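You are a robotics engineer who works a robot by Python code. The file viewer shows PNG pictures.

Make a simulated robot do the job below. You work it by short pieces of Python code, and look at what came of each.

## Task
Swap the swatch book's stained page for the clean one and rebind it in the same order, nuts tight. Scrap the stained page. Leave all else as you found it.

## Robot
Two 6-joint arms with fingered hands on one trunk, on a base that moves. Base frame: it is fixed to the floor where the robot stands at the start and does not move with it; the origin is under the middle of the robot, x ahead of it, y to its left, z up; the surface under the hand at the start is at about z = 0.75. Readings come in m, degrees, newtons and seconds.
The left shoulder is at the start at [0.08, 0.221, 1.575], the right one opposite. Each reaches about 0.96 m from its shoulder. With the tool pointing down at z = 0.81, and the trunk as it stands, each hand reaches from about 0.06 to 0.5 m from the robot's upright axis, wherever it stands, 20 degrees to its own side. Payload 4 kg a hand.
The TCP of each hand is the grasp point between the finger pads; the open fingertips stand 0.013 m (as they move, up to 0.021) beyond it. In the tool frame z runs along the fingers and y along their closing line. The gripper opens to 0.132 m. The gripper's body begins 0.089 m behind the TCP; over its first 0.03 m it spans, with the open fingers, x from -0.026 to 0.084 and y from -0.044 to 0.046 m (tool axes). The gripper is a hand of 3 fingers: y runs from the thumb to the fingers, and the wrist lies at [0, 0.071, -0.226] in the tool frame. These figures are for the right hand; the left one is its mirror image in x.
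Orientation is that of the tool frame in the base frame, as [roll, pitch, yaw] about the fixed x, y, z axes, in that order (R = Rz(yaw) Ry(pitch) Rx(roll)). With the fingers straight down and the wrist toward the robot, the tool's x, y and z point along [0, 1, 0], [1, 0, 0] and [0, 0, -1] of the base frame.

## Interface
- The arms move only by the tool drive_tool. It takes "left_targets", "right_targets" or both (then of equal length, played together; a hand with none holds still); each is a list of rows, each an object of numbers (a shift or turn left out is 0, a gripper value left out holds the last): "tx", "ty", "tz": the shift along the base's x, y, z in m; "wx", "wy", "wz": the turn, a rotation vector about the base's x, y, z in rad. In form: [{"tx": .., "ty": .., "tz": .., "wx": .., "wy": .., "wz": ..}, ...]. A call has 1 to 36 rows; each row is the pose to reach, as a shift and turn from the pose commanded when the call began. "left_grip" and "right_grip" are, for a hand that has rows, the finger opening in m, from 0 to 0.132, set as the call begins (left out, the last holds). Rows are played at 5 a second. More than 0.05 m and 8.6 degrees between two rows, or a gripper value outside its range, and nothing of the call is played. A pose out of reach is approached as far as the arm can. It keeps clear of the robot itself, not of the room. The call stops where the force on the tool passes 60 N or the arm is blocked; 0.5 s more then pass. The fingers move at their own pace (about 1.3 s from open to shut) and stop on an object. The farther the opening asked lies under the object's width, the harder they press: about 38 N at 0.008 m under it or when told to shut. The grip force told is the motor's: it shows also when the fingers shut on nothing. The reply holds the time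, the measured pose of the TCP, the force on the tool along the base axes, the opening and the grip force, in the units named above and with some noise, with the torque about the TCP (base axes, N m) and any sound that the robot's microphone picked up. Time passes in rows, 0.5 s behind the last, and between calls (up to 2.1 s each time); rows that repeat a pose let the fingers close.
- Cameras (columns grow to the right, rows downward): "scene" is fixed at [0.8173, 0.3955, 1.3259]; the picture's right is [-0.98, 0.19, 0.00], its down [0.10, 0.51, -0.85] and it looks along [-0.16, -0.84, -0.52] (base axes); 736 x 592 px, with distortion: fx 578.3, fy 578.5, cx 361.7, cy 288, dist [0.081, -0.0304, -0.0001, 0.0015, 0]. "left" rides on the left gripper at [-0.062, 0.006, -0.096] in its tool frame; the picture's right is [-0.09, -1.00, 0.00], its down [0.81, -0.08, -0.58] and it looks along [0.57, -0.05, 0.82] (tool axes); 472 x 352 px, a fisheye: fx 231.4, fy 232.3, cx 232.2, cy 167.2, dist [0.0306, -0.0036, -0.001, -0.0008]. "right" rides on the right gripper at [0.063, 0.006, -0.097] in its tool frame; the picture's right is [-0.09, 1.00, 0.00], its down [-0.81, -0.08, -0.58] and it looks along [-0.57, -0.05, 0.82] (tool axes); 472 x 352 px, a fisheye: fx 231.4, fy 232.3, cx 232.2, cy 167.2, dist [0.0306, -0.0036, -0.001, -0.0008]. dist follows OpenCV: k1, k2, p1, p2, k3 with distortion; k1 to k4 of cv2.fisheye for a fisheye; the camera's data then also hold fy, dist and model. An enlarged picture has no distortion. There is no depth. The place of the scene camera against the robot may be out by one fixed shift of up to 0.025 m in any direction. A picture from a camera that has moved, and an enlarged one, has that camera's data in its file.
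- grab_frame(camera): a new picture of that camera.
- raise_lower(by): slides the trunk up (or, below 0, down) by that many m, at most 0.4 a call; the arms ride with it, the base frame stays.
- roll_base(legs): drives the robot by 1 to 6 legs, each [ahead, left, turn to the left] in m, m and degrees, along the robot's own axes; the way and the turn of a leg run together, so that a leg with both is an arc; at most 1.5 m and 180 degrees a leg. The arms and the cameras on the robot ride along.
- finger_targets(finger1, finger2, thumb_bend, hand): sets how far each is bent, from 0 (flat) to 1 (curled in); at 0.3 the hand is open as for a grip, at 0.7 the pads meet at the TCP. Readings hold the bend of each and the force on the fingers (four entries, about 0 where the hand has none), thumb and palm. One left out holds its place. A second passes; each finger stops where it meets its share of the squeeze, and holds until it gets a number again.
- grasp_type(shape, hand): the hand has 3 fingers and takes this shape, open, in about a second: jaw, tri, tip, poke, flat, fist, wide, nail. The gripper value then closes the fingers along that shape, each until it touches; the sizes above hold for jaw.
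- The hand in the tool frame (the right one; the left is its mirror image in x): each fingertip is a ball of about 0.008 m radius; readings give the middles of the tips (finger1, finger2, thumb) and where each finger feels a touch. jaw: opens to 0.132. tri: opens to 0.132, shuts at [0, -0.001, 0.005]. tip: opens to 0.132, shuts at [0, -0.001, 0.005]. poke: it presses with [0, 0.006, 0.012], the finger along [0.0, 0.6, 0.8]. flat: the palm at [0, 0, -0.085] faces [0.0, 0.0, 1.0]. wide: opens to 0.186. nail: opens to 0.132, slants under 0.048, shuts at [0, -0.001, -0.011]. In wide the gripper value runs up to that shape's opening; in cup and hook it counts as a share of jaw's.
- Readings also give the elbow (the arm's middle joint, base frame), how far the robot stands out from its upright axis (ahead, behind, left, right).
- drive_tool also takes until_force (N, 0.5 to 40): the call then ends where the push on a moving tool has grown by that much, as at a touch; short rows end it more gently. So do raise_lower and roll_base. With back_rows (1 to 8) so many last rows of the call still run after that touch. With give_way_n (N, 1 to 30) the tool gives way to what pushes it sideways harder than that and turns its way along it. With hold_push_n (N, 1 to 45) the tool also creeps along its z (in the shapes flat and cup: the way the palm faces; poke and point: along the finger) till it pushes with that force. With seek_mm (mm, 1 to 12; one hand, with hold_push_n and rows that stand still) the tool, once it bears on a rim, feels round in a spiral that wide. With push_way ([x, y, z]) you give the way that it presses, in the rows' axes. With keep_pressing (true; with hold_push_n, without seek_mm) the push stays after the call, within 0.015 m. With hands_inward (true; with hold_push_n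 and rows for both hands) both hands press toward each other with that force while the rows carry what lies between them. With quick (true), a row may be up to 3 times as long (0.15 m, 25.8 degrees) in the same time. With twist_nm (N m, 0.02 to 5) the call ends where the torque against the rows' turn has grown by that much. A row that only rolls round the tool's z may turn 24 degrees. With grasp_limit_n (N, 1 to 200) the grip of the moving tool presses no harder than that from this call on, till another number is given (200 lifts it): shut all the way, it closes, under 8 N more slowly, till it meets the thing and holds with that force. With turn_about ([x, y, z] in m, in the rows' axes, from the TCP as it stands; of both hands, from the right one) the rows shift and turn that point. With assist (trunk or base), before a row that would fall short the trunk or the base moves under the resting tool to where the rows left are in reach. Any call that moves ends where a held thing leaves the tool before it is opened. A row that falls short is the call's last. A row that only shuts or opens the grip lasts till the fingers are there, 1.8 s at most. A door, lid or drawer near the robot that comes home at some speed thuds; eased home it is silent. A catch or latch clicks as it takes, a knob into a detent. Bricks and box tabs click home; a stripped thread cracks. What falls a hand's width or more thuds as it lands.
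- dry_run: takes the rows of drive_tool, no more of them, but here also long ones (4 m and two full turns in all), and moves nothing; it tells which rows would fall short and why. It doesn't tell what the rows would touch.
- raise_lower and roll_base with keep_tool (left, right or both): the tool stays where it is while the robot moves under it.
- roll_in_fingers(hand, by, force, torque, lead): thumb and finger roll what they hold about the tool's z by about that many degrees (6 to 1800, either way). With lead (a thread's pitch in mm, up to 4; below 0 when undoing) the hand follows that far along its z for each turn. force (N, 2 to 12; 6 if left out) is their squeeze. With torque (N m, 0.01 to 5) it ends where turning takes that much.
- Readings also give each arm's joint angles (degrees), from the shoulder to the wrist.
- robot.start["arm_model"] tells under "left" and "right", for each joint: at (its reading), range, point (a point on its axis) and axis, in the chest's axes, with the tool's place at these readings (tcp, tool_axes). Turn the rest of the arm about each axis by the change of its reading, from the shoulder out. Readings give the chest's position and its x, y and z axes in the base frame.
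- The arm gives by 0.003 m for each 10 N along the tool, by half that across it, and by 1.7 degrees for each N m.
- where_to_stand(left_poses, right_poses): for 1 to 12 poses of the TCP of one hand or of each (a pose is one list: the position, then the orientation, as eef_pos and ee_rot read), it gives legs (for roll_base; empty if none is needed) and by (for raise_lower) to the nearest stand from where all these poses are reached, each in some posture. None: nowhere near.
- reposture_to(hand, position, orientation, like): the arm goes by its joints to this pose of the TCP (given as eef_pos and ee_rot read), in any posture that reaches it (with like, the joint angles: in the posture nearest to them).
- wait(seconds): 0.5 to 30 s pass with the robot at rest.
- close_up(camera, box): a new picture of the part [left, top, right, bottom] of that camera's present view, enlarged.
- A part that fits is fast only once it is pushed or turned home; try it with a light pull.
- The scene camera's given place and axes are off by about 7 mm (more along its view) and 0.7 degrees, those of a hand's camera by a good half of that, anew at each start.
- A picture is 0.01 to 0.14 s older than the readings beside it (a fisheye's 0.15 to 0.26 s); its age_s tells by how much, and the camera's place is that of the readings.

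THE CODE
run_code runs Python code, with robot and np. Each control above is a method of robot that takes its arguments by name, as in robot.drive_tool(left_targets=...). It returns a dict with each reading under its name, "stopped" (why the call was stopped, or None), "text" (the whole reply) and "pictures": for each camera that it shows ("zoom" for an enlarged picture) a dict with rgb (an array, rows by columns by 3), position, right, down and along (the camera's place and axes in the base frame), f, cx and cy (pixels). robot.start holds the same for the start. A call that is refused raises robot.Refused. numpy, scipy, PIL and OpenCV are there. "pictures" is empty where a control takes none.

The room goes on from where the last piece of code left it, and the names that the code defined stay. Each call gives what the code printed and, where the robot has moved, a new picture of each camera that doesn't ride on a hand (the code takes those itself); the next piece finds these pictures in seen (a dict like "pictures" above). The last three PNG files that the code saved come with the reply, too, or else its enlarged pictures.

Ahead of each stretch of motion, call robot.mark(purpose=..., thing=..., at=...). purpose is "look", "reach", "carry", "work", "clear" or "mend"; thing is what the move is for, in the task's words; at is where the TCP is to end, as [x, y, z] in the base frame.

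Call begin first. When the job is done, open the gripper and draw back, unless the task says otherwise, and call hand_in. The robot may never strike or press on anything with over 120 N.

Request:
begin()

```text
The code runs in /workdir/runs/start0.
t: 0.0
left_eef_pos: [0.4148, 0.0003, 0.9]
left_ee_rot: [180.0, -0.1, 90.1]
left_wrist_force: [-0.4, -0.8, 0.5]
left_ft_torque: [0.01, 0.0, -0.02]
left_grip_width: 0.1319
left_finger_force: 0.0
left_shape: jaw
left_bend: [0.3, 0.3, 0.3]
left_finger forces: [0.1, 0.0, 0.0, 0.1, 0.0, 0.1]
left_fingertips: [[-0.0126, 0.0738, 0.0055], [0.0116, 0.0742, 0.0049], [-0.0003, -0.0747, 0.0037]]
left_joint angles: [-28.4, 14.1, 0.0, 66.4, 19.8, -115.3, 31.3]
left_elbow: [0.1901, 0.1602, 1.2188]
right_eef_pos: [0.4882, -0.4746, 0.8995]
right_ee_rot: [-179.9, -0.1, 89.9]
right_wrist_force: [-0.1, -0.4, 0.8]
right_ft_torque: [-0.02, -0.02, -0.02]
right_grip_width: 0.132
right_finger_force: 0.1
right_shape: jaw
right_bend: [0.3, 0.3, 0.3]
right_finger forces: [0.0, 0.0, 0.1, 0.0, 0.1, 0.1]
right_fingertips: [[0.0115, 0.0748, 0.0053], [-0.012, 0.0749, 0.0059], [-0.0003, -0.0755, 0.0039]]
right_joint angles: [28.0, 31.6, 0.0, 39.1, -18.3, -106.3, -27.5]
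right_elbow: [0.2784, -0.3247, 1.2789]
trunk travel left (down, up): [-0.828, 0.012]
robot x, y, heading: [-0.0002, -0.002, 0.1]
stands out: [0.624, 0.29, 0.316, 0.527]
chest position: [0.0031, -0.0021, 1.5758]
chest axes: [[1.0, 0.0, -0.0025], [0.0, 1.0, 0.0012], [0.0025, -0.0012, 1.0]]
at 0 s; pictures: scene
```

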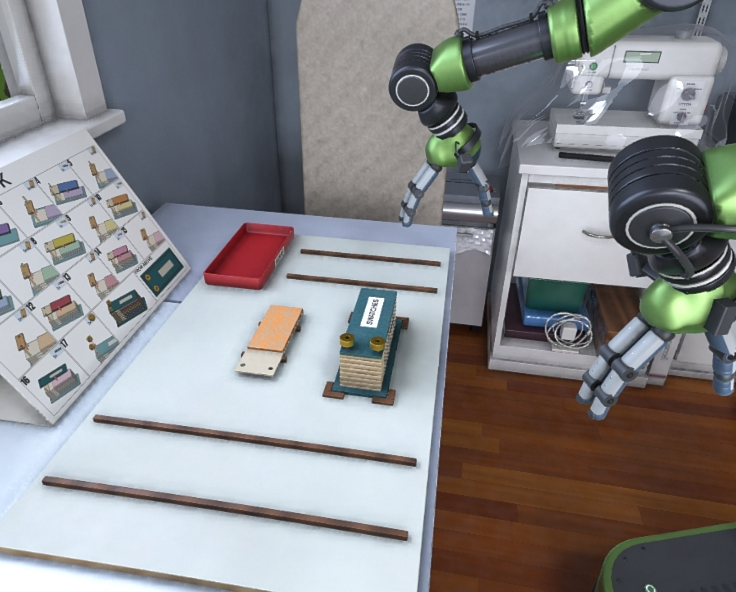

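```python
from PIL import Image
import cv2
def save(p,name): Image.fromarray(p['rgb']).save(name)
print(robot.start.keys())
print({k:v for k,v in robot.start['pictures']['scene'].items() if k!='rgb'})
r=robot.close_up(camera='scene',box=[300,270,440,420]); z1=r['pictures']['zoom']; save(z1,'book.png')
print({k:v for k,v in z1.items() if k!='rgb'}, z1['rgb'].shape)
r=robot.close_up(camera='scene',box=[0,130,200,430]); z2=r['pictures']['zoom']; save(z2,'board.png')
r=robot.close_up(camera='scene',box=[190,210,330,390]); z3=r['pictures']['zoom']; save(z3,'page.png')
```

```text
dict_keys(['stopped', 'text', 't', 'left_eef_pos', 'left_ee_rot', 'left_wrist_force', 'left_ft_torque', 'left_grip_width', 'left_finger_force', 'left_shape', 'left_bend', 'left_finger forces', 'left_fingertips', 'left_joint angles', 'left_elbow', 'right_eef_pos', 'right_ee_rot', 'right_wrist_force', 'right_ft_torque', 'right_grip_width', 'right_finger_force', 'right_shape', 'right_bend', 'right_finger forces', 'right_fingertips', 'right_joint angles', 'right_elbow', 'trunk travel left (down, up)', 'robot x, y, heading', 'stands out', 'chest position', 'chest axes', 'pictures', 'arm_model'])
{'position': array([0.8173, 0.3955, 1.3259]), 'right': array([-0.9827,  0.1851,  0.    ]), 'down': array([ 0.0963,  0.5112, -0.8541]), 'along': array([-0.1581, -0.8393, -0.5202]), 'f': 578.3, 'cx': 361.7, 'cy': 288.0, 'fy': 578.5, 'dist': array([ 0.081 , -0.0304, -0.0001,  0.0015,  0.    ]), 'model': 'radial', 'age_s': 0.101}
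{'position': array([0.8173, 0.3955, 1.3259]), 'right': array([-0.9827,  0.1851,  0.    ]), 'down': array([ 0.0963,  0.5112, -0.8541]), 'along': array([-0.1581, -0.8393, -0.5202]), 'f': 2279.0, 'cx': 335.5, 'cy': 70.8, 'age_s': 0.101} (589, 736, 3)
at 0 s; pictures: book.png, board.png, page.png
```

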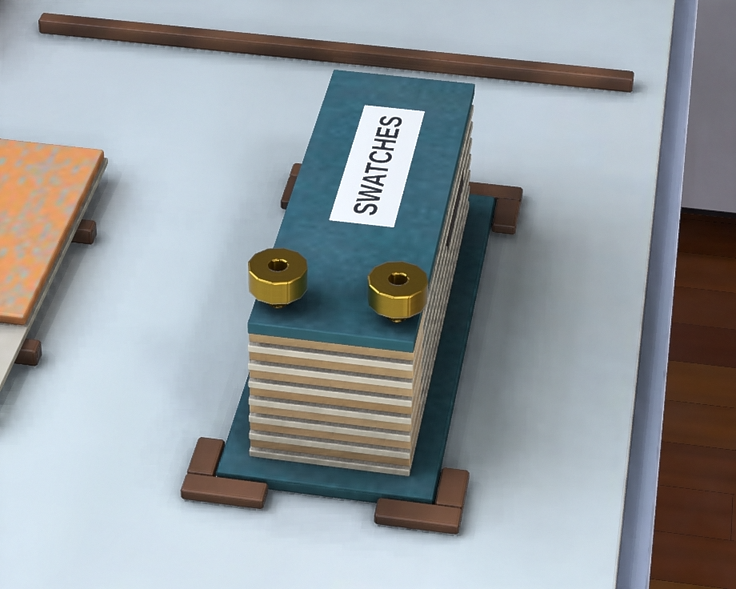

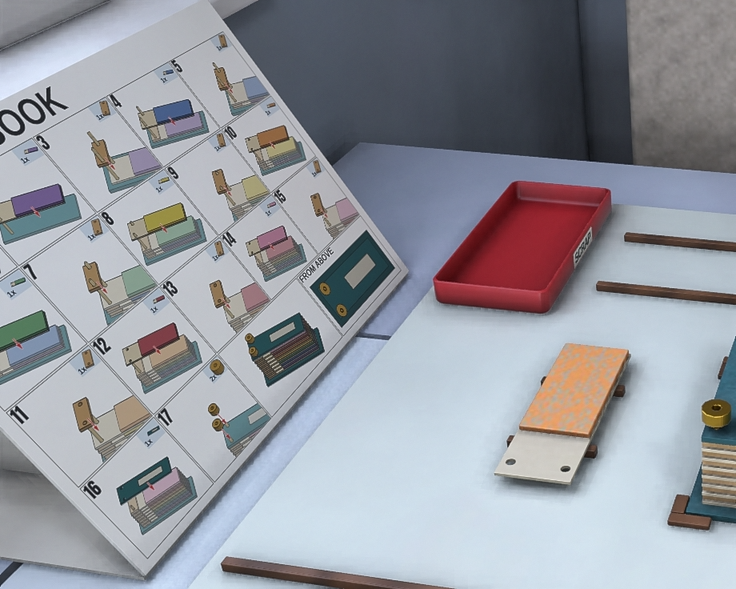

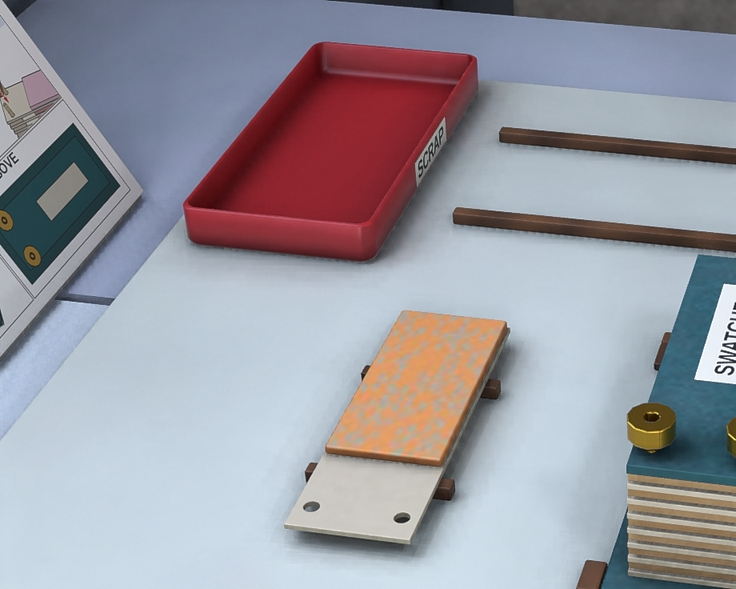

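```python
r=robot.close_up(camera='scene',box=[0,140,130,270]); z2=r['pictures']['zoom']; save(z2,'b1.png')
r=robot.close_up(camera='scene',box=[0,260,130,410]); z2=r['pictures']['zoom']; save(z2,'b2.png')
r=robot.close_up(camera='scene',box=[80,190,200,370]); z2=r['pictures']['zoom']; save(z2,'b3.png')
```

```text
at 0 s; pictures: b1.png, b2.png, b3.png
```

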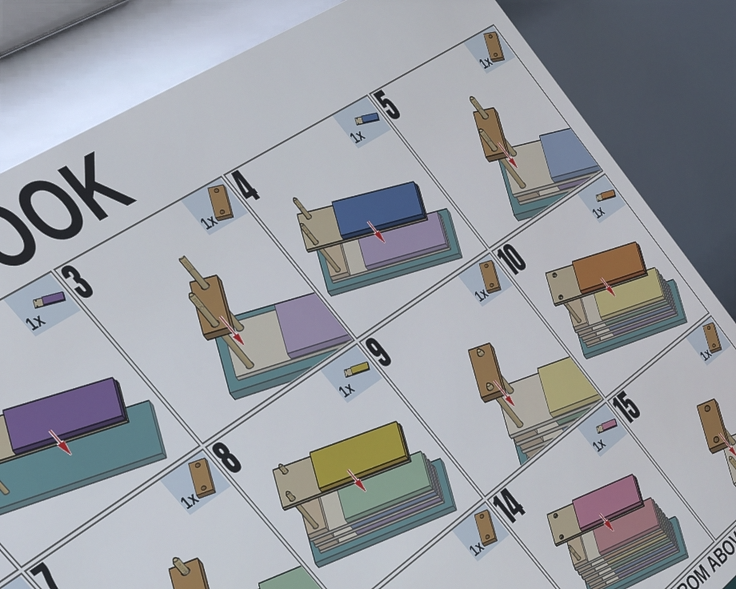

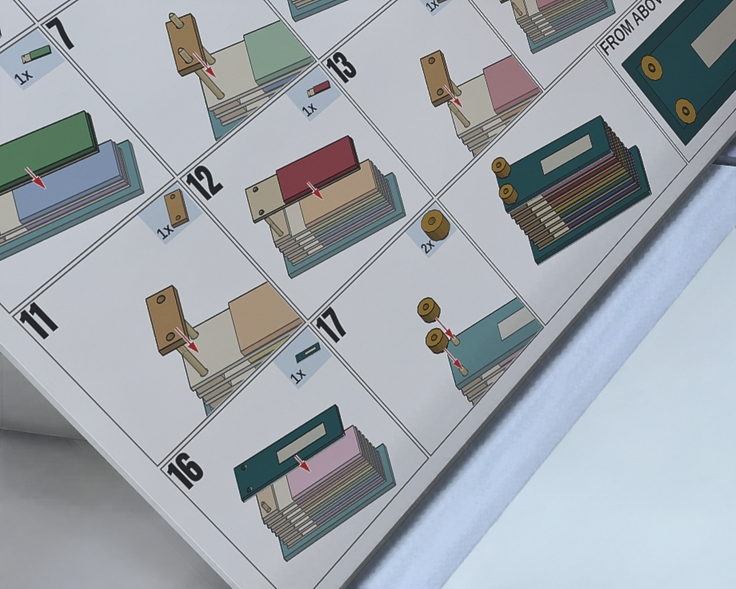

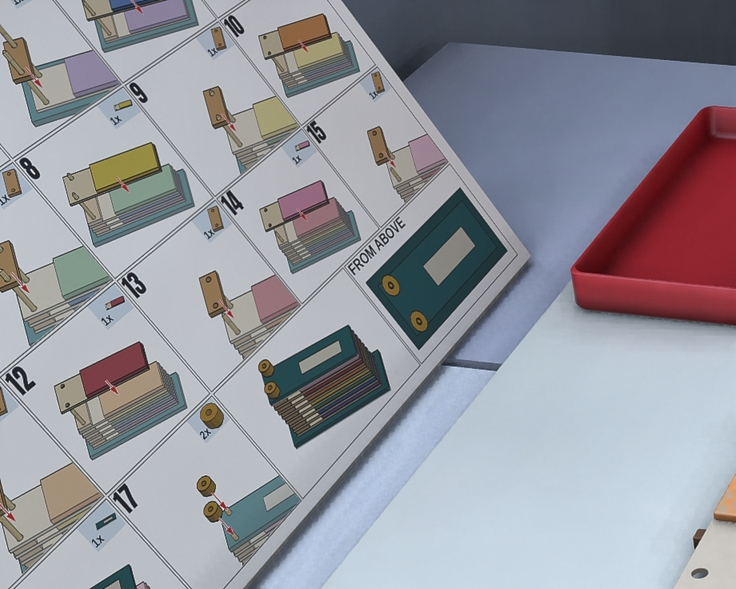

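```python
r=robot.grab_frame(camera='left'); L0=r['pictures']['left']; save(L0,'l.png')
r=robot.grab_frame(camera='right'); R0=r['pictures']['right']; save(R0,'r.png')
print({k:v for k,v in L0.items() if k!='rgb'})
print({k:v for k,v in R0.items() if k!='rgb'})
r=robot.close_up(camera='scene',box=[315,320,415,410]); z4=r['pictures']['zoom']; save(z4,'book2.png')
print({k:v for k,v in z4.items() if k!='rgb'})
print(robot.start['arm_model'])
```

```text
{'position': array([ 0.4223, -0.06  ,  0.9964]), 'right': array([-9.956e-01, -9.320e-02, -7.000e-04]), 'down': array([-0.0767,  0.8144,  0.5752]), 'along': array([-0.053 ,  0.5727, -0.8181]), 'f': 231.4, 'cx': 232.2, 'cy': 167.2, 'fy': 232.3, 'dist': array([ 0.0306, -0.0036, -0.001 , -0.0008]), 'model': 'fisheye', 'age_s': 0.198}
{'position': array([ 0.4936, -0.4115,  0.9948]), 'right': array([ 0.9958, -0.0911, -0.0022]), 'down': array([-0.0734, -0.8157,  0.5739]), 'along': array([-0.0541, -0.5714, -0.8189]), 'f': 231.4, 'cx': 232.2, 'cy': 167.2, 'fy': 232.3, 'dist': array([ 0.0306, -0.0036, -0.001 , -0.0008]), 'model': 'fisheye', 'age_s': 0.24}
{'position': array([0.8173, 0.3955, 1.3259]), 'right': array([-0.9827,  0.1851,  0.    ]), 'down': array([ 0.0963,  0.5112, -0.8541]), 'along': array([-0.1581, -0.8393, -0.5202]), 'f': 3801.1, 'cx': 346.4, 'cy': -210.2, 'age_s': 0.101}
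{'left': {'at': [-28.41, 14.05, 0.0, 66.38, 19.78, -115.29, 31.31], 'range': [[-107.0, 107.0], [-66.0, 124.0], [0.0, 0.0], [2.0, 147.0], [-164.0, 164.0], [-115.0, 115.0], [-172.0, 172.0]], 'point': [[0.0757, 0.2229, 0.1037], [0.076, 0.2227, 0.0001], [0.1003, 0.2096, -0.109], [0.1893, 0.1615, -0.3541], [0.2789, 0.1131, -0.4095], [0.4807, 0.0039, -0.4475], [0.436, 0.0037, -0.5013]], 'axis': [[-0.0025, 0.0012, 1.0], [-0.4758, -0.8795, -0.0001], [0.0, 0.0, 0.0], [-0.4758, -0.8795, -0.0001], [-0.8677, 0.4694, 0.1634], [-0.3992, -0.854, 0.3337], [0.6385, 0.0023, 0.7696]], 'slides': [False, False, False, False, False, False, False], 'tcp': [0.4112, 0.0033, -0.6735], 'tool_axes': [[-0.0009, 1.0, -0.0022], [1.0, 0.0009, 0.0056], [0.0056, -0.0022, -1.0]]}, 'right': {'at': [27.96, 31.55, 0.0, 39.14, -18.27, -106.34, -27.45], 'range': [[-107.0, 107.0], [-66.0, 124.0], [0.0, 0.0], [2.0, 147.0], [-164.0, 164.0], [-115.0, 115.0], [-172.0, 172.0]], 'point': [[0.0757, -0.2188, 0.1042], [0.076, -0.2189, 0.0006], [0.1282, -0.2466, -0.0951], [0.2786, -0.3264, -0.2984], [0.359, -0.3691, -0.3702], [0.553, -0.472, -0.4465], [0.5082, -0.4721, -0.5003]], 'axis': [[0.0025, -0.0012, -1.0], [-0.4688, -0.8833, -0.0001], [0.0, 0.0, 0.0], [-0.4688, -0.8833, -0.0001], [0.8344, -0.4428, -0.328], [-0.3543, -0.887, 0.2961], [-0.6397, -0.001, -0.7686]], 'slides': [False, False, False, False, False, False, False], 'tcp': [0.4832, -0.4724, -0.6724], 'tool_axes': [[0.0, 1.0, -0.0014], [1.0, 0.0, 0.004], [0.004, -0.0014, -1.0]]}}
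at 0 s; pictures: l.png, r.png, book2.png
```

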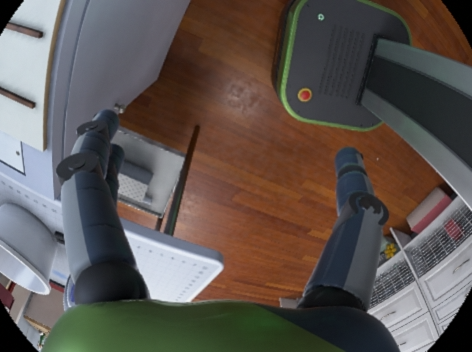

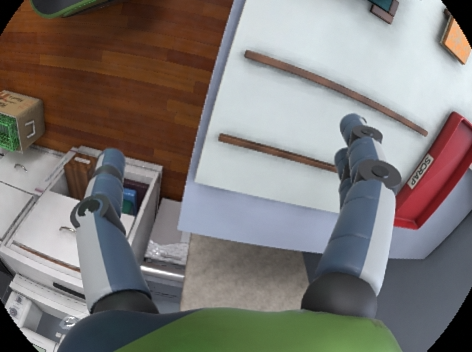

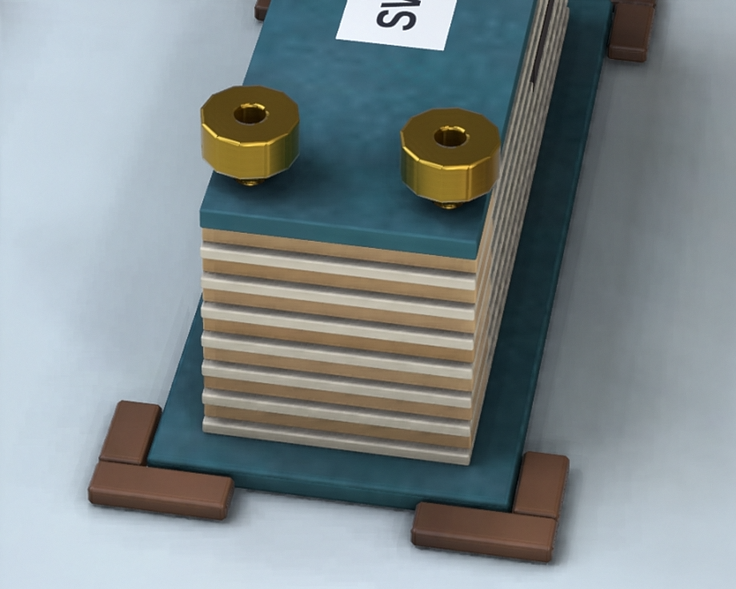

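```python
from scipy.spatial.transform import Rotation as Rot
from scipy.optimize import least_squares
np.set_printoptions(precision=4,suppress=True,linewidth=160)
def Kof(p): return np.array([[p['f'],0,p['cx']],[0,p.get('fy',p['f']),p['cy']],[0,0,1.]])
def Rof(p):
    M=np.array([p['right'],p['down'],p['along']]).T
    u,s,vt=np.linalg.svd(M); return u@vt
def ray(p,u,v):
    K=Kof(p); pt=np.array([[[u,v]]],float)
    m=p.get('model')
    if m=='fisheye':
        x=(u-p['cx'])/p['f']; y=(v-p['cy'])/p['fy']; td=np.hypot(x,y); k=p['dist']; t=td
        for i in range(20): t=td/(1+k[0]*t**2+k[1]*t**4+k[2]*t**6+k[3]*t**8)
        d=np.array([np.sin(t)*x/max(td,1e-9),np.sin(t)*y/max(td,1e-9),np.cos(t)])
    elif m=='radial':
        n=cv2.undistortPoints(pt,K,np.array(p['dist']))[0,0]; d=np.array([n[0],n[1],1])
    else: d=np.array([(u-p['cx'])/p['f'],(v-p['cy'])/p['f'],1])
    d=Rof(p)@d; return np.array(p['position'],float),d/np.linalg.norm(d)
def onz(p,u,v,z):
    o,d=ray(p,u,v); return o+d*(z-o[2])/d[2]
def proj(p,X):
    X=np.atleast_2d(X); c=(X-p['position'])@Rof(p); m=p.get('model')
    if m=='fisheye':
        r=np.hypot(c[:,0],c[:,1]); t=np.arctan2(r,c[:,2]); k=p['dist']
        td=t*(1+k[0]*t**2+k[1]*t**4+k[2]*t**6+k[3]*t**8)
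        return np.c_[p['cx']+p['f']*td*c[:,0]/r, p['cy']+p['fy']*td*c[:,1]/r]
    if m=='radial':
        return cv2.projectPoints(c,np.zeros(3),np.zeros(3),Kof(p),np.array(p['dist']))[0][:,0]
    return np.c_[p['cx']+p['f']*c[:,0]/c[:,2],p['cy']+p['f']*c[:,1]/c[:,2]]
def tri(obs):
    A=np.zeros((3,3));b=np.zeros(3);rs=[]
    for p,u,v in obs:
        o,d=ray(p,u,v); M=np.eye(3)-np.outer(d,d); A+=M;b+=M@o; rs.append((o,M))
    X=np.linalg.solve(A,b); return X,[round(float(np.linalg.norm(M@(X-o))),4) for o,M in rs]
S0=robot.start['pictures']['scene']
for n,(u,v) in dict(r1a=(287,276),r1b=(437,290),r2a=(301,252),r2b=(440,263),r3a=(95,418),r3b=(416,462),r4a=(43,481),r4b=(407,535),matA=(449,248),matB=(417,590),matC=(0,548),trayA=(204,273),trayB=(259,278),trayC=(294,227),trayD=(244,223)).items():
    print(n,onz(S0,u,v,0.757))
print(tri([(S0,437,290),(R0,246,53)]),tri([(S0,440,263),(R0,220,137)]),tri([(S0,287,276),(R0,426,133)]))
for z in (0.755,0.76):
  print([onz(z1,u,v,z) for u,v in [(217,474),(435,499),(495,198)]])
  print([onz(z3,u,v,z) for u,v in [(284,524),(411,540),(510,328),(311,507),(402,518)]])
for z in (0.80,0.81,0.82):
  print([onz(z1,u,v,z) for u,v in [(248,319),(414,339),(475,84),(334,70)]])
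r=robot.close_up(camera='right',box=[330,0,472,110]); zz=r['pictures']['zoom']; save(zz,'rz.png')
r=robot.close_up(camera='scene',box=[365,285,425,385]); z5=r['pictures']['zoom']; save(z5,'side.png')
r=robot.close_up(camera='scene',box=[335,325,395,365]); z6=r['pictures']['zoom']; save(z6,'nuts.png')
```

```text
r1a [ 0.7797 -0.5938  0.757 ]
r1b [ 0.5069 -0.4891  0.757 ]
r2a [ 0.743  -0.6891  0.757 ]
r2b [ 0.4701 -0.5889  0.757 ]
r3a [ 1.0653 -0.2548  0.757 ]
r3b [ 0.6553 -0.0959  0.757 ]
r4a [ 1.1038 -0.1552  0.757 ]
r4b [0.6924 0.0012 0.757 ]
matA [ 0.4317 -0.6487  0.757 ]
matB [0.6981 0.0625 0.757 ]
matC [ 1.1231 -0.0698  0.757 ]
trayA [ 0.9385 -0.6354  0.757 ]
trayB [ 0.8336 -0.596   0.757 ]
trayC [ 0.7468 -0.814   0.757 ]
trayD [ 0.8581 -0.8561  0.757 ]
(array([ 0.5124, -0.4425,  0.7836]), [0.0103, 0.0103]) (array([ 0.4821, -0.5202,  0.793 ]), [0.0115, 0.0115]) (array([ 0.7735, -0.5535,  0.7636]), [0.0161, 0.0161])
[array([ 0.7408, -0.2496,  0.755 ]), array([ 0.6639, -0.2211,  0.755 ]), array([ 0.5946, -0.4066,  0.755 ])]
[array([ 0.8805, -0.3232,  0.755 ]), array([ 0.8225, -0.3005,  0.755 ]), array([ 0.7593, -0.4698,  0.755 ]), array([ 0.8679, -0.3337,  0.755 ]), array([ 0.8258, -0.3174,  0.755 ])]
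[array([ 0.7415, -0.2439,  0.76  ]), array([ 0.6652, -0.2157,  0.76  ]), array([ 0.5966, -0.3996,  0.76  ])]
[array([ 0.8799, -0.317 ,  0.76  ]), array([ 0.8225, -0.2944,  0.76  ]), array([ 0.7598, -0.4622,  0.76  ]), array([ 0.8674, -0.3273,  0.76  ]), array([ 0.8257, -0.3112,  0.76  ])]
[array([ 0.7231, -0.2827,  0.8   ]), array([ 0.6643, -0.2592,  0.8   ]), array([ 0.5993, -0.4307,  0.8   ]), array([ 0.658 , -0.4538,  0.8   ])]
[array([ 0.7249, -0.2698,  0.81  ]), array([ 0.6672, -0.2468,  0.81  ]), array([ 0.6034, -0.415 ,  0.81  ]), array([ 0.661 , -0.4377,  0.81  ])]
[array([ 0.7266, -0.2569,  0.82  ]), array([ 0.6701, -0.2343,  0.82  ]), array([ 0.6076, -0.3993,  0.82  ]), array([ 0.6641, -0.4215,  0.82  ])]
at 0 s; pictures: rz.png, side.png, nuts.png
```

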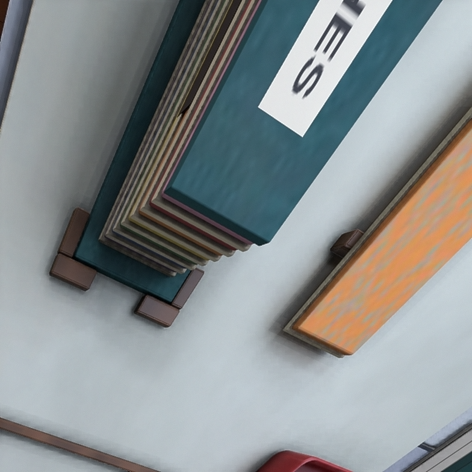

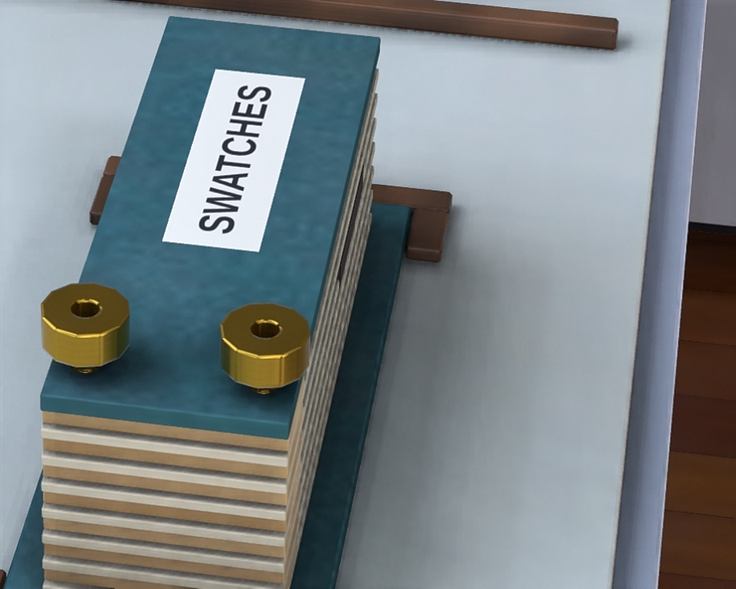

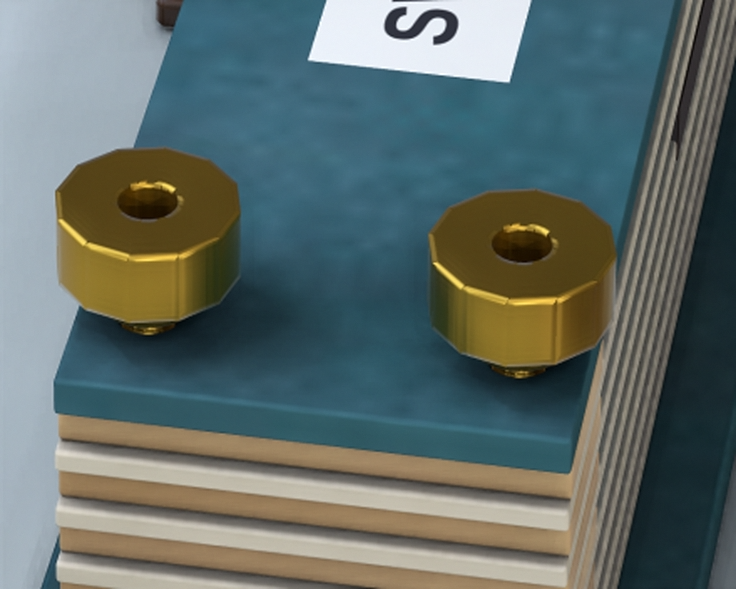

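```python
r=robot.close_up(camera='left',box=[0,0,240,240]); lz=r['pictures']['zoom']; save(lz,'lz.png')
r=robot.close_up(camera='right',box=[0,0,260,260]); rz=r['pictures']['zoom']; save(rz,'rz2.png')
r=robot.close_up(camera='right',box=[350,0,410,60]); rz3=r['pictures']['zoom']; save(rz3,'rz3.png')
AM=robot.start['arm_model']
def fk(hand,q):
    m=AM[hand]; T=np.eye(4); pts=[]
    for i in range(7):
        a=np.array(m['axis'][i]); p=np.array(m['point'][i])
        pts.append((T@np.r_[p,1])[:3])
        if np.linalg.norm(a)<.5: continue
        R=Rot.from_rotvec(a/np.linalg.norm(a)*np.radians(q[i]-m['at'][i])).as_matrix()
        Ti=np.eye(4);Ti[:3,:3]=R;Ti[:3,3]=p-R@p; T=T@Ti
    return (T@np.r_[m['tcp'],1])[:3],T[:3,:3]@np.array(m['tool_axes']).T,np.array(pts)
def ik(hand,p,R,q0):
    m=AM[hand]; idx=[0,1,3,4,5,6]; lo=np.array([m['range'][i][0] for i in idx]); hi=np.array([m['range'][i][1] for i in idx])
    def full(x): q=np.zeros(7); q[idx]=x; return q
    def f(x):
        P,RR,_=fk(hand,full(x)); return np.r_[P-p,0.3*Rot.from_matrix(RR@R.T).as_rotvec()]
    s=least_squares(f,np.clip(np.array(q0)[idx],lo+.1,hi-.1),bounds=(lo,hi))
    return full(s.x),np.linalg.norm(s.fun)
def Rdown(yaw): return Rot.from_euler('xyz',[180,0,yaw],degrees=True).as_matrix()
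for z in (0.2,0.25,0.3,0.35): print(z,[onz(L0,u,v,z) for u,v in [(280,60),(283,100),(300,122),(360,128),(305,95)]], onz(S0,610,550,z))
print([onz(L0,u,v,0) for u,v in [(158,78),(190,5),(125,105),(196,127)]])
print([onz(L0,u,v,0.74) for u,v in [(58,100),(55,190),(62,10)]])
print([onz(R0,u,v,0.74) for u,v in [(232,5),(180,228),(205,110)]])
print([onz(S0,u,v,0.74) for u,v in [(457,228),(430,590),(445,400)]])
```

```text
0.2 [array([0.2511, 0.0436, 0.2   ]), array([0.2154, 0.1857, 0.2   ]), array([0.132 , 0.2635, 0.2   ]), array([-0.1377,  0.2512,  0.2   ]), array([0.1373, 0.155 , 0.2   ])] [ 0.157 -0.278  0.2  ]
0.25 [array([0.2618, 0.0371, 0.25  ]), array([0.2284, 0.1703, 0.25  ]), array([0.1502, 0.2432, 0.25  ]), array([-0.1026,  0.2317,  0.25  ]), array([0.1552, 0.1415, 0.25  ])] [ 0.1863 -0.2481  0.25  ]
0.3 [array([0.2726, 0.0306, 0.3   ]), array([0.2413, 0.1549, 0.3   ]), array([0.1684, 0.2229, 0.3   ]), array([-0.0674,  0.2121,  0.3   ]), array([0.1731, 0.128 , 0.3   ])] [ 0.2157 -0.2182  0.3   ]
0.35 [array([0.2833, 0.0241, 0.35  ]), array([0.2543, 0.1394, 0.35  ]), array([0.1867, 0.2026, 0.35  ]), array([-0.0322,  0.1926,  0.35  ]), array([0.191 , 0.1145, 0.35  ])] [ 0.245  -0.1883  0.35  ]
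[array([0.7284, 0.191 , 0.    ]), array([ 0.5972, -0.1262,  0.    ]), array([0.9024, 0.3247, 0.    ]), array([0.5511, 0.4216, 0.    ])]
[array([0.6515, 0.0311, 0.74  ]), array([0.7226, 0.2002, 0.74  ]), array([ 0.626 , -0.0859,  0.74  ])]
[array([ 0.4946, -0.3917,  0.74  ]), array([ 0.3755, -0.7082,  0.74  ]), array([ 0.4525, -0.5054,  0.74  ])]
[array([ 0.3705, -0.7735,  0.74  ]), array([0.6813, 0.055 , 0.74  ]), array([ 0.5774, -0.2157,  0.74  ])]
at 0 s; pictures: lz.png, rz2.png, rz3.png
```

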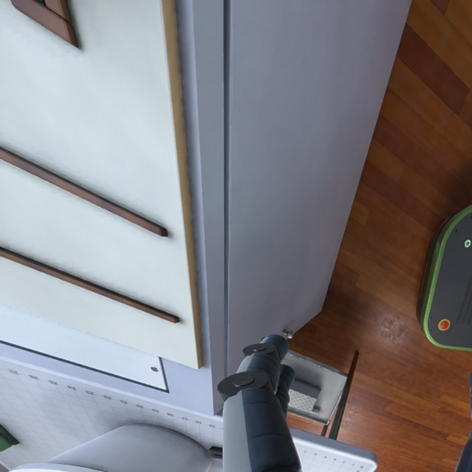

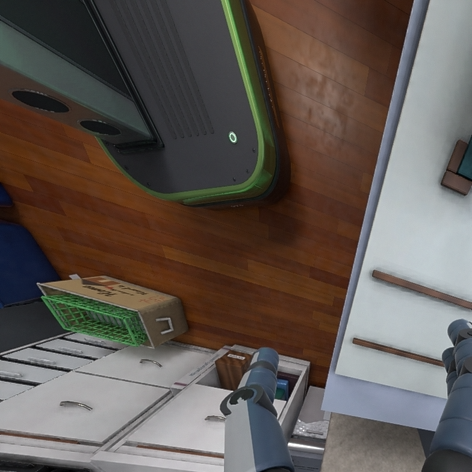

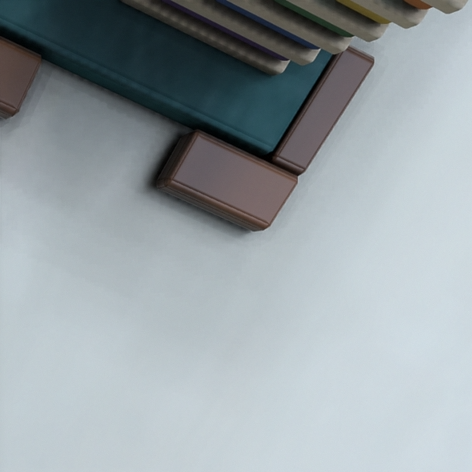

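```python
def tips(r,h):
    R=Rot.from_euler('xyz',r[h+'_ee_rot'],degrees=True).as_matrix()
    return np.array(r[h+'_eef_pos'])+np.array(r[h+'_fingertips'])@R.T
r=robot.close_up(camera='scene',box=[385,150,510,250]); c1=r['pictures']['zoom']; save(c1,'c1.png')
r=robot.close_up(camera='scene',box=[565,310,736,440]); c2=r['pictures']['zoom']; save(c2,'c2.png')
print(proj(c1,tips(robot.start,'right')),proj(c2,tips(robot.start,'left')))
r=robot.close_up(camera='right',box=[350,0,472,122]); rz4=r['pictures']['zoom']; save(rz4,'rz4.png')
```

```text
[[179.3038 483.5544]
 [158.0226 451.1266]
 [658.2822 420.9171]] [[140.9061 449.9008]
 [195.0498 520.366 ]
 [732.7751 399.1311]]
at 0 s; pictures: c1.png, c2.png, rz4.png
```

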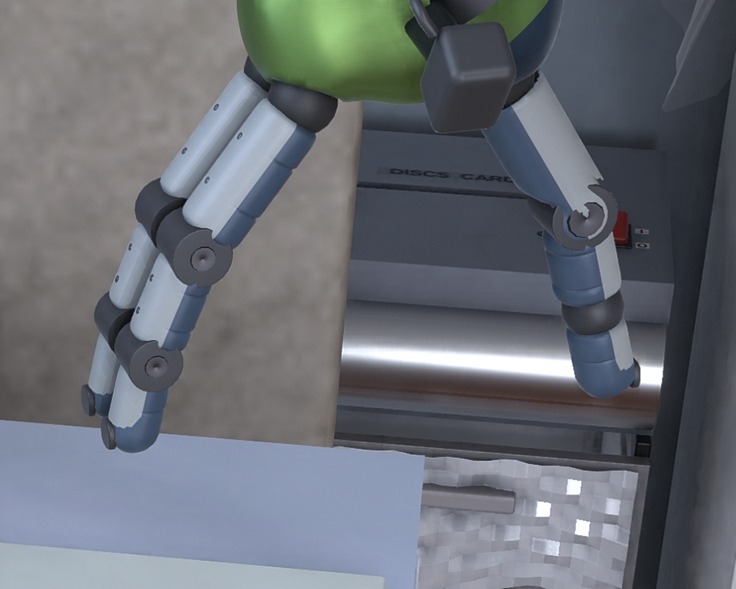

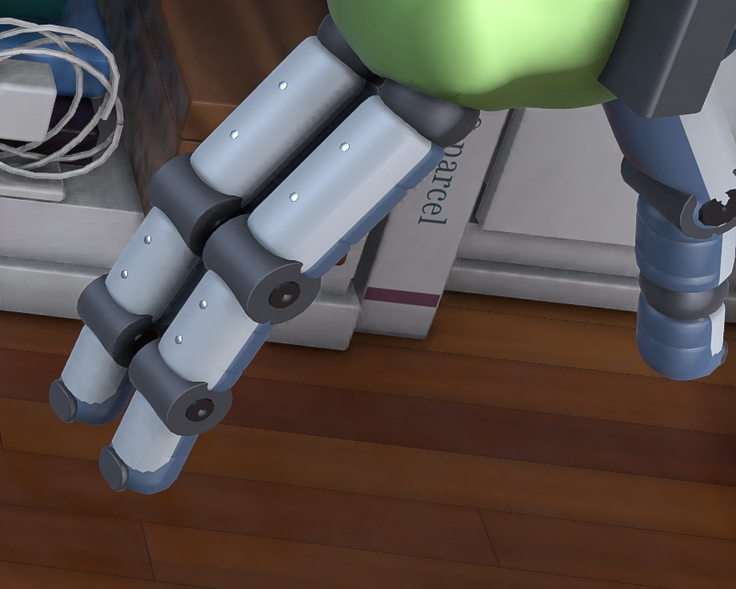

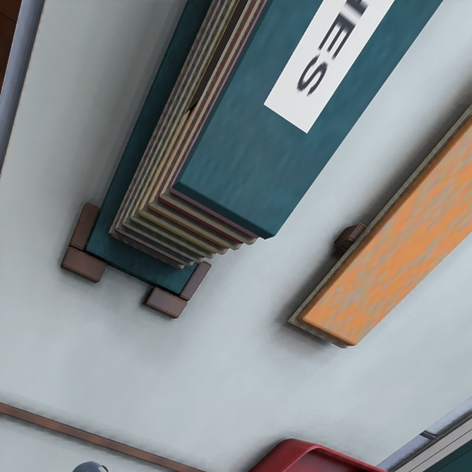

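```python
def adj(p,x):
    q=dict(p); R=Rot.from_rotvec(x[3:6]).as_matrix()
    q['position']=np.array(p['position'])+x[:3]
    for k in ('right','down','along'): q[k]=R@np.array(p[k])
    return q
SC=[(c1,tips(robot.start,'right'),np.array([(135,428),(112,397),(601,372)])),(c2,tips(robot.start,'left'),np.array([(93,395),(146,464),(680,342)]))]
pairs=[((z1,475,84),(rz4,173,187)),((z1,334,70),(rz4,274,236)),((z3,510,328),(rz4,287,320)),((z1,522,189),(rz4,61,264)),((z1,424,112),(rz4,264,104)),((z1,365,106),(rz4,306,133)),((S0,437,290),(R0,246,53)),((S0,440,263),(R0,220,137)),((S0,287,276),(R0,426,133))]
def res(x):
    o=[]
    for p,X,uv in SC: o+=list(((proj(adj(p,x),X)-uv)/4).ravel())
    for a,b in pairs:
        X,e=tri([(adj(a[0],x),a[1],a[2]),b]); o.append(e[0]/0.002)
    return np.r_[o,x[:3]/0.02,x[3:]/0.01]
s=least_squares(res,np.zeros(6)); XS=s.x; print(XS,s.fun)
for a,b in pairs: print(tri([(adj(a[0],XS),a[1],a[2]),b]))
```

```text
[-0.0022  0.0046 -0.0074  0.008   0.005  -0.0094] [-1.1134  0.5789 -0.6201  0.3513  1.9663 -0.6197  0.096  -0.2532  0.0898 -0.3322 -0.3406  0.3598  1.5     1.8     2.65    1.15    1.35    1.55    0.8
  1.15    2.55   -0.1091  0.2283 -0.3724  0.8043  0.4974 -0.9352]
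(array([ 0.6   , -0.3623,  0.8223]), [0.003, 0.003])
(array([ 0.6548, -0.382 ,  0.8223]), [0.0036, 0.0036])
(array([ 0.7463, -0.4171,  0.7647]), [0.0053, 0.0053])
(array([ 0.5751, -0.371 ,  0.7618]), [0.0023, 0.0023])
(array([ 0.6259, -0.3446,  0.823 ]), [0.0027, 0.0027])
(array([ 0.648 , -0.3531,  0.8226]), [0.0031, 0.0031])
(array([ 0.505 , -0.4413,  0.7669]), [0.0016, 0.0016])
(array([ 0.4714, -0.5275,  0.7714]), [0.0023, 0.0023])
(array([ 0.7649, -0.5467,  0.7584]), [0.0051, 0.0051])
at 0 s; pictures: none, as the robot has not moved
```

```python
A=lambda p: adj(p,XS)
a=onz(A(S0),95,418,.764); b=onz(A(S0),416,462,.764); c=onz(A(S0),43,481,.764); d=onz(A(S0),407,535,.764)
print(np.degrees(np.arctan2(*(a-b)[[1,0]])),np.degrees(np.arctan2(*(c-d)[[1,0]])))
a=onz(A(z1),414,339,.82); b=onz(A(z1),475,84,.82); print(np.degrees(np.arctan2(*(a-b)[[1,0]]))-90)
TH=-20.5
Rm=Rot.from_euler('z',TH,degrees=True).as_matrix()
M=lambda X: np.array(X)@Rm
for n,(u,v) in dict(r1a=(287,276),r1b=(437,290),r2a=(301,252),r2b=(440,263),r3a=(95,418),r3b=(416,462),r4a=(43,481),r4b=(407,535),matA=(449,248),matB=(417,590),matC=(0,548)).items():
    print(n,M(onz(A(S0),u,v,0.762)))
print('tray',[M(onz(A(z3),u,v,0.78)) for u,v in [(184,205),(372,224),(478,56),(318,42)]])
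print('page',[M(onz(A(z3),u,v,0.765)) for u,v in [(284,524),(411,540),(510,328),(311,507),(402,518)]])
print('cover',[M(onz(A(z1),u,v,.82)) for u,v in [(248,319),(414,339),(475,84),(334,70)]])
print('base',[M(onz(A(z1),u,v,.762)) for u,v in [(217,474),(435,499),(495,198)]])
print('nuts',[M(onz(A(z6),u,v,.838)) for u,v in [(148,201),(522,244)]])
print('board',[M(onz(A(S0),u,v,.75)) for u,v in [(52,424),(191,268)]])
print('edge',[M(onz(A(S0),u,v,0.75)) for u,v in [(457,228),(430,590),(445,400)]])
# reach map in chest axes
for hand in ('left','right'):
  for yaw in (90,-90,0,180):
    for dz in (-0.70,-0.6,-0.5,-0.4,-0.3):
      row=''
      for (x,y) in [(0.48,0.0),(0.48,0.15),(0.48,0.3),(0.65,0),(0.65,0.15),(0.65,0.3),(0.75,0.2),(0.75,0.3)]:
        yy=y if hand=='left' else -y
        best=None
        for q0 in (AM[hand]['at'],[0,30,0,60,90,60,90],[0,30,0,60,-90,60,-90],[0,30,0,60,0,-40,150],[0,30,0,60,0,-40,-150]):
            q,e=ik(hand,np.array([x,yy,dz]),Rdown(yaw),q0)
            if best is None or e<best[1]: best=(q,e)
            if e<1e-4: break
        row+=' ok ' if best[1]<1e-3 else '%4d'%(best[1]*1000)
      print(hand,yaw,dz,row)
  break
```

```text
-21.32772194210989 -21.046323869822125
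-21.344740476732824
r1a [ 0.9111 -0.2463  0.762 ]
r1b [ 0.6292 -0.2448  0.762 ]
r2a [ 0.909  -0.3438  0.762 ]
r2b [ 0.6287 -0.3466  0.762 ]
r3a [1.0595 0.1541 0.762 ]
r3b [0.6343 0.1603 0.762 ]
r4a [1.062  0.2569 0.762 ]
r4b [0.636 0.261 0.762]
matA [ 0.6136 -0.4132  0.762 ]
matB [0.6209 0.3188 0.762 ]
matC [1.0518 0.3407 0.762 ]
tray [array([ 1.0548, -0.2025,  0.78  ]), array([ 0.9445, -0.2006,  0.78  ]), array([ 0.942 , -0.4173,  0.78  ]), array([ 1.051 , -0.4193,  0.78  ])]
page [array([0.9117, 0.0361, 0.765 ]), array([0.8522, 0.037 , 0.765 ]), array([ 0.8502, -0.135 ,  0.765 ]), array([0.9037, 0.0225, 0.765 ]), array([0.8606, 0.023 , 0.765 ])]
cover [array([0.7539, 0.0344, 0.82  ]), array([0.6946, 0.0356, 0.82  ]), array([ 0.6921, -0.1351,  0.82  ]), array([ 0.7511, -0.136 ,  0.82  ])]
base [array([0.7626, 0.0521, 0.762 ]), array([0.6835, 0.0519, 0.762 ]), array([ 0.6816, -0.1381,  0.762 ])]
nuts [array([0.7449, 0.0251, 0.838 ]), array([0.702 , 0.0259, 0.838 ])]
board [array([1.118 , 0.1618, 0.75  ]), array([ 1.1099, -0.2632,  0.75  ])]
edge [array([ 0.5992, -0.536 ,  0.75  ]), array([0.608 , 0.3091, 0.75  ]), array([0.603 , 0.0306, 0.75  ])]
left 90 -0.7  ok  ok  ok   89  66  67 131 133
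left 90 -0.6   41  77  76  45  22  22  89  92
left 90 -0.5   99 152 151  11  10  10  57  60
left 90 -0.4  186 215 215  12  46  46  35  38
left 90 -0.3  243 273 273  66 103 102  52  50
left -90 -0.7  ok  ok  ok    5 ok  ok   43  46
left -90 -0.6  ok  ok  ok  ok  ok  ok    9 ok 
left -90 -0.5  ok  ok  ok  ok  ok  ok   18 ok 
left -90 -0.4  ok  ok  ok  ok    4   1  25   3
left -90 -0.3  ok    7   4 ok   11   9  30   8
left 0 -0.7  ok  ok  ok   65  31  20  91  87
left 0 -0.6  ok  ok  ok   19 ok  ok   45  41
left 0 -0.5   54  17 ok  ok  ok  ok   10   5
left 0 -0.4  110  70  14  15   5 ok  ok  ok 
left 0 -0.3  159 118  66  55  53  13 ok  ok 
left 180 -0.7  ok  ok  ok   33  20  31  88  97
left 180 -0.6  ok  ok  ok  ok  ok  ok   42  52
left 180 -0.5  ok  ok   19 ok  ok  ok    6  17
left 180 -0.4  ok   16  71 ok  ok    6 ok  ok 
left 180 -0.3   15  68 120 ok   14  54 ok  ok
at 0 s; pictures: none, as the robot has not moved
```

```python
def track(hand,q,pts,show=True):
    out=[]
    for p,yaw in pts:
        q,e=ik(hand,np.array(p),Rdown(yaw),q); out.append((q,e))
        if show: print(np.round(p,3),round(yaw),np.round(q),round(e*1000,1),np.round(fk(hand,q)[2][[3,5]],2).tolist())
    return q
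def lin(a,ya,b,yb,n): return [(np.array(a)+(np.array(b)-a)*s,ya+(yb-ya)*s) for s in np.linspace(0,1,n+1)[1:]]
print('right')
qR=track('right',AM['right']['at'],lin(np.array(AM['right']['tcp']),90,[0.45,-0.28,-0.62],-90,18))
qR=track('right',qR,[([0.45,-0.28,-0.5],-90),([0.455,-0.15,-0.5],-90),([0.455,-0.03,-0.5],-90),([0.455,-0.03,-0.58],-90),([0.61,-0.03,-0.63],-90),([0.61,-0.15,-0.55],-90),([0.73,-0.29,-0.55],-90),([0.73,-0.29,-0.63],-90),([0.59,-0.275,-0.63],-90),([0.41,-0.275,-0.63],-90),([0.41,-0.275,-0.5],-90)])
print('left')
qL=track('left',AM['left']['at'],lin(np.array(AM['left']['tcp']),90,[0.45,0.12,-0.6],180,9))
qL=track('left',qL,[([0.45,0.12,-0.5],180),([0.45,0.045,-0.5],180),([0.45,0.045,-0.57],180),([0.45,0.13,-0.635],180),([0.58,0.13,-0.635],180),([0.45,0.25,-0.55],180),([0.5,0.25,-0.5],180)])
```

```text
right
[ 0.481 -0.462 -0.669] 80 [  28.   31.    0.   41.  -12. -110.  -18.] 0.0 [[0.28, -0.33, -0.3], [0.55, -0.47, -0.44]]
[ 0.48  -0.451 -0.667] 70 [  29.   30.    0.   44.   -6. -113.   -9.] 0.0 [[0.27, -0.32, -0.31], [0.55, -0.48, -0.44]]
[ 0.478 -0.44  -0.664] 60 [  29.   28.    0.   47.    1. -115.    1.] 0.2 [[0.26, -0.32, -0.31], [0.54, -0.48, -0.44]]
[ 0.476 -0.43  -0.661] 50 [  29.   26.    0.   49.    8. -115.   11.] 4.7 [[0.25, -0.32, -0.32], [0.53, -0.48, -0.44]]
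[ 0.474 -0.419 -0.658] 40 [  30.   24.    0.   54.   14. -115.   22.] 5.5 [[0.24, -0.31, -0.33], [0.52, -0.47, -0.44]]
[ 0.472 -0.408 -0.655] 30 [  30.   21.    0.   60.   21. -115.   33.] 1.3 [[0.22, -0.3, -0.34], [0.51, -0.47, -0.43]]
[ 0.47  -0.398 -0.652] 20 [  30.   18.    0.   65.   26. -113.   43.] 0.0 [[0.21, -0.3, -0.34], [0.49, -0.46, -0.43]]
[ 0.468 -0.387 -0.649] 10 [  30.   15.    0.   70.   31. -110.   54.] 0.0 [[0.19, -0.29, -0.35], [0.48, -0.46, -0.42]]
[ 0.467 -0.376 -0.646] 0 [  30.   12.    0.   74.   35. -106.   63.] 0.0 [[0.17, -0.28, -0.36], [0.47, -0.45, -0.42]]
[ 0.465 -0.366 -0.643] -10 [  30.    9.    0.   79.   38. -101.   73.] 0.0 [[0.16, -0.27, -0.36], [0.45, -0.44, -0.42]]
[ 0.463 -0.355 -0.64 ] -20 [ 29.   5.   0.  83.  40. -95.  82.] 0.0 [[0.14, -0.26, -0.37], [0.44, -0.42, -0.41]]
[ 0.461 -0.344 -0.637] -30 [ 28.   2.   0.  87.  40. -89.  91.] 0.0 [[0.12, -0.24, -0.37], [0.43, -0.41, -0.41]]
[ 0.459 -0.333 -0.635] -40 [ 27.  -1.   0.  91.  39. -82. 101.] 0.0 [[0.11, -0.23, -0.37], [0.41, -0.39, -0.41]]
[ 0.457 -0.323 -0.632] -50 [ 25.  -3.   0.  95.  37. -75. 111.] 0.0 [[0.09, -0.23, -0.38], [0.4, -0.37, -0.41]]
[ 0.456 -0.312 -0.629] -60 [ 22.  -6.   0.  98.  33. -68. 122.] 0.0 [[0.08, -0.22, -0.38], [0.39, -0.35, -0.4]]
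[ 0.454 -0.301 -0.626] -70 [ 19.  -8.   0. 100.  27. -62. 135.] 0.0 [[0.06, -0.21, -0.38], [0.39, -0.33, -0.4]]
[ 0.452 -0.291 -0.623] -80 [ 15. -10.   0. 102.  19. -57. 149.] 0.0 [[0.05, -0.21, -0.38], [0.38, -0.3, -0.4]]
[ 0.45 -0.28 -0.62] -90 [ 11. -11.   0. 104.   9. -54. 166.] 0.0 [[0.04, -0.21, -0.37], [0.38, -0.28, -0.39]]
[ 0.45 -0.28 -0.5 ] -90 [ 11.  -9.   0. 122.   8. -74. 169.] 0.0 [[0.06, -0.22, -0.38], [0.38, -0.28, -0.27]]
[ 0.455 -0.15  -0.5  ] -90 [ -1. -10.   0. 122.   9. -71. 172.] 69.0 [[0.05, -0.22, -0.38], [0.38, -0.22, -0.28]]
[ 0.455 -0.03  -0.5  ] -90 [-11.  -8.   0. 117.  12. -66. 172.] 139.0 [[0.06, -0.22, -0.38], [0.39, -0.16, -0.3]]
[ 0.455 -0.03  -0.58 ] -90 [-11.  -9.   0. 104.  14. -53. 172.] 128.8 [[0.06, -0.22, -0.38], [0.39, -0.16, -0.38]]
[ 0.61 -0.03 -0.63] -90 [-11.  19.   0.  63.  14. -40. 172.] 103.1 [[0.23, -0.19, -0.34], [0.56, -0.12, -0.43]]
[ 0.61 -0.15 -0.55] -90 [ -2.  13.   0.  87.   8. -60. 172.] 60.6 [[0.2, -0.21, -0.36], [0.54, -0.2, -0.33]]
[ 0.73 -0.29 -0.55] -90 [  7.  35.   0.  55.   6. -50. 171.] 0.0 [[0.32, -0.25, -0.29], [0.66, -0.29, -0.32]]
[ 0.73 -0.29 -0.63] -90 [  7.  42.   0.  28.   9. -31. 167.] 0.0 [[0.35, -0.25, -0.25], [0.66, -0.29, -0.4]]
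[ 0.59  -0.275 -0.63 ] -90 [  7.  10.   0.  79.   6. -50. 171.] 0.0 [[0.18, -0.23, -0.36], [0.52, -0.28, -0.4]]
[ 0.41  -0.275 -0.63 ] -90 [ 12. -17.   0. 107.  10. -51. 165.] 0.0 [[0.0, -0.2, -0.37], [0.34, -0.28, -0.4]]
[ 0.41  -0.275 -0.5  ] -90 [ 12. -15.   0. 128.   8. -73. 168.] 0.0 [[0.02, -0.21, -0.37], [0.34, -0.28, -0.27]]
left
[ 0.416  0.016 -0.665] 100 [ -25.   12.    0.   70.   24. -115.   39.] 0.0 [[0.18, 0.17, -0.36], [0.49, 0.03, -0.44]]
[ 0.42   0.029 -0.657] 110 [ -22.   11.    0.   74.   28. -114.   47.] 0.0 [[0.17, 0.18, -0.36], [0.49, 0.05, -0.43]]
[ 0.424  0.042 -0.649] 120 [ -20.    9.    0.   78.   32. -112.   55.] 0.0 [[0.17, 0.19, -0.36], [0.49, 0.08, -0.42]]
[ 0.428  0.055 -0.641] 130 [ -17.    7.    0.   81.   35. -109.   62.] 0.0 [[0.16, 0.2, -0.37], [0.48, 0.1, -0.42]]
[ 0.433  0.068 -0.633] 140 [ -14.    5.    0.   85.   37. -106.   70.] 0.0 [[0.15, 0.21, -0.37], [0.48, 0.12, -0.41]]
[ 0.437  0.081 -0.624] 150 [ -11.    3.    0.   88.   39. -103.   77.] 0.0 [[0.14, 0.21, -0.37], [0.47, 0.14, -0.4]]
[ 0.441  0.094 -0.616] 160 [  -9.    2.    0.   91.   40. -100.   84.] 0.0 [[0.13, 0.21, -0.37], [0.47, 0.16, -0.39]]
[ 0.446  0.107 -0.608] 170 [ -7.   0.   0.  95.  40. -96.  91.] 0.0 [[0.12, 0.22, -0.37], [0.46, 0.18, -0.38]]
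[ 0.45  0.12 -0.6 ] 180 [ -5.  -1.   0.  98.  40. -92.  98.] 0.0 [[0.11, 0.22, -0.38], [0.45, 0.19, -0.37]]
[ 0.45  0.12 -0.5 ] 180 [  -5.    1.    0.  112.   41. -105.  109.] 0.0 [[0.12, 0.22, -0.37], [0.45, 0.19, -0.27]]
[ 0.45   0.045 -0.5  ] 180 [-16.   3.   0. 110.  39. -98. 117.] 0.0 [[0.13, 0.21, -0.37], [0.45, 0.12, -0.27]]
[ 0.45   0.045 -0.57 ] 180 [-16.   1.   0. 100.  38. -89. 109.] 0.0 [[0.12, 0.21, -0.37], [0.45, 0.12, -0.34]]
[ 0.45   0.13  -0.635] 180 [ -3.  -1.   0.  92.  40. -88.  93.] 0.0 [[0.11, 0.22, -0.38], [0.45, 0.2, -0.41]]
[ 0.58   0.13  -0.635] 180 [ -2.  21.   0.  64.  40. -84.  88.] 0.0 [[0.24, 0.22, -0.34], [0.58, 0.2, -0.41]]
[ 0.45  0.25 -0.55] 180 [  15.    1.    0.  103.   42. -111.   88.] 0.0 [[0.12, 0.23, -0.37], [0.45, 0.32, -0.32]]
[ 0.5   0.25 -0.5 ] 180 [  13.   10.    0.  101.   43. -114.   94.] 0.0 [[0.18, 0.25, -0.36], [0.5, 0.32, -0.27]]
at 0 s; pictures: none, as the robot has not moved
```

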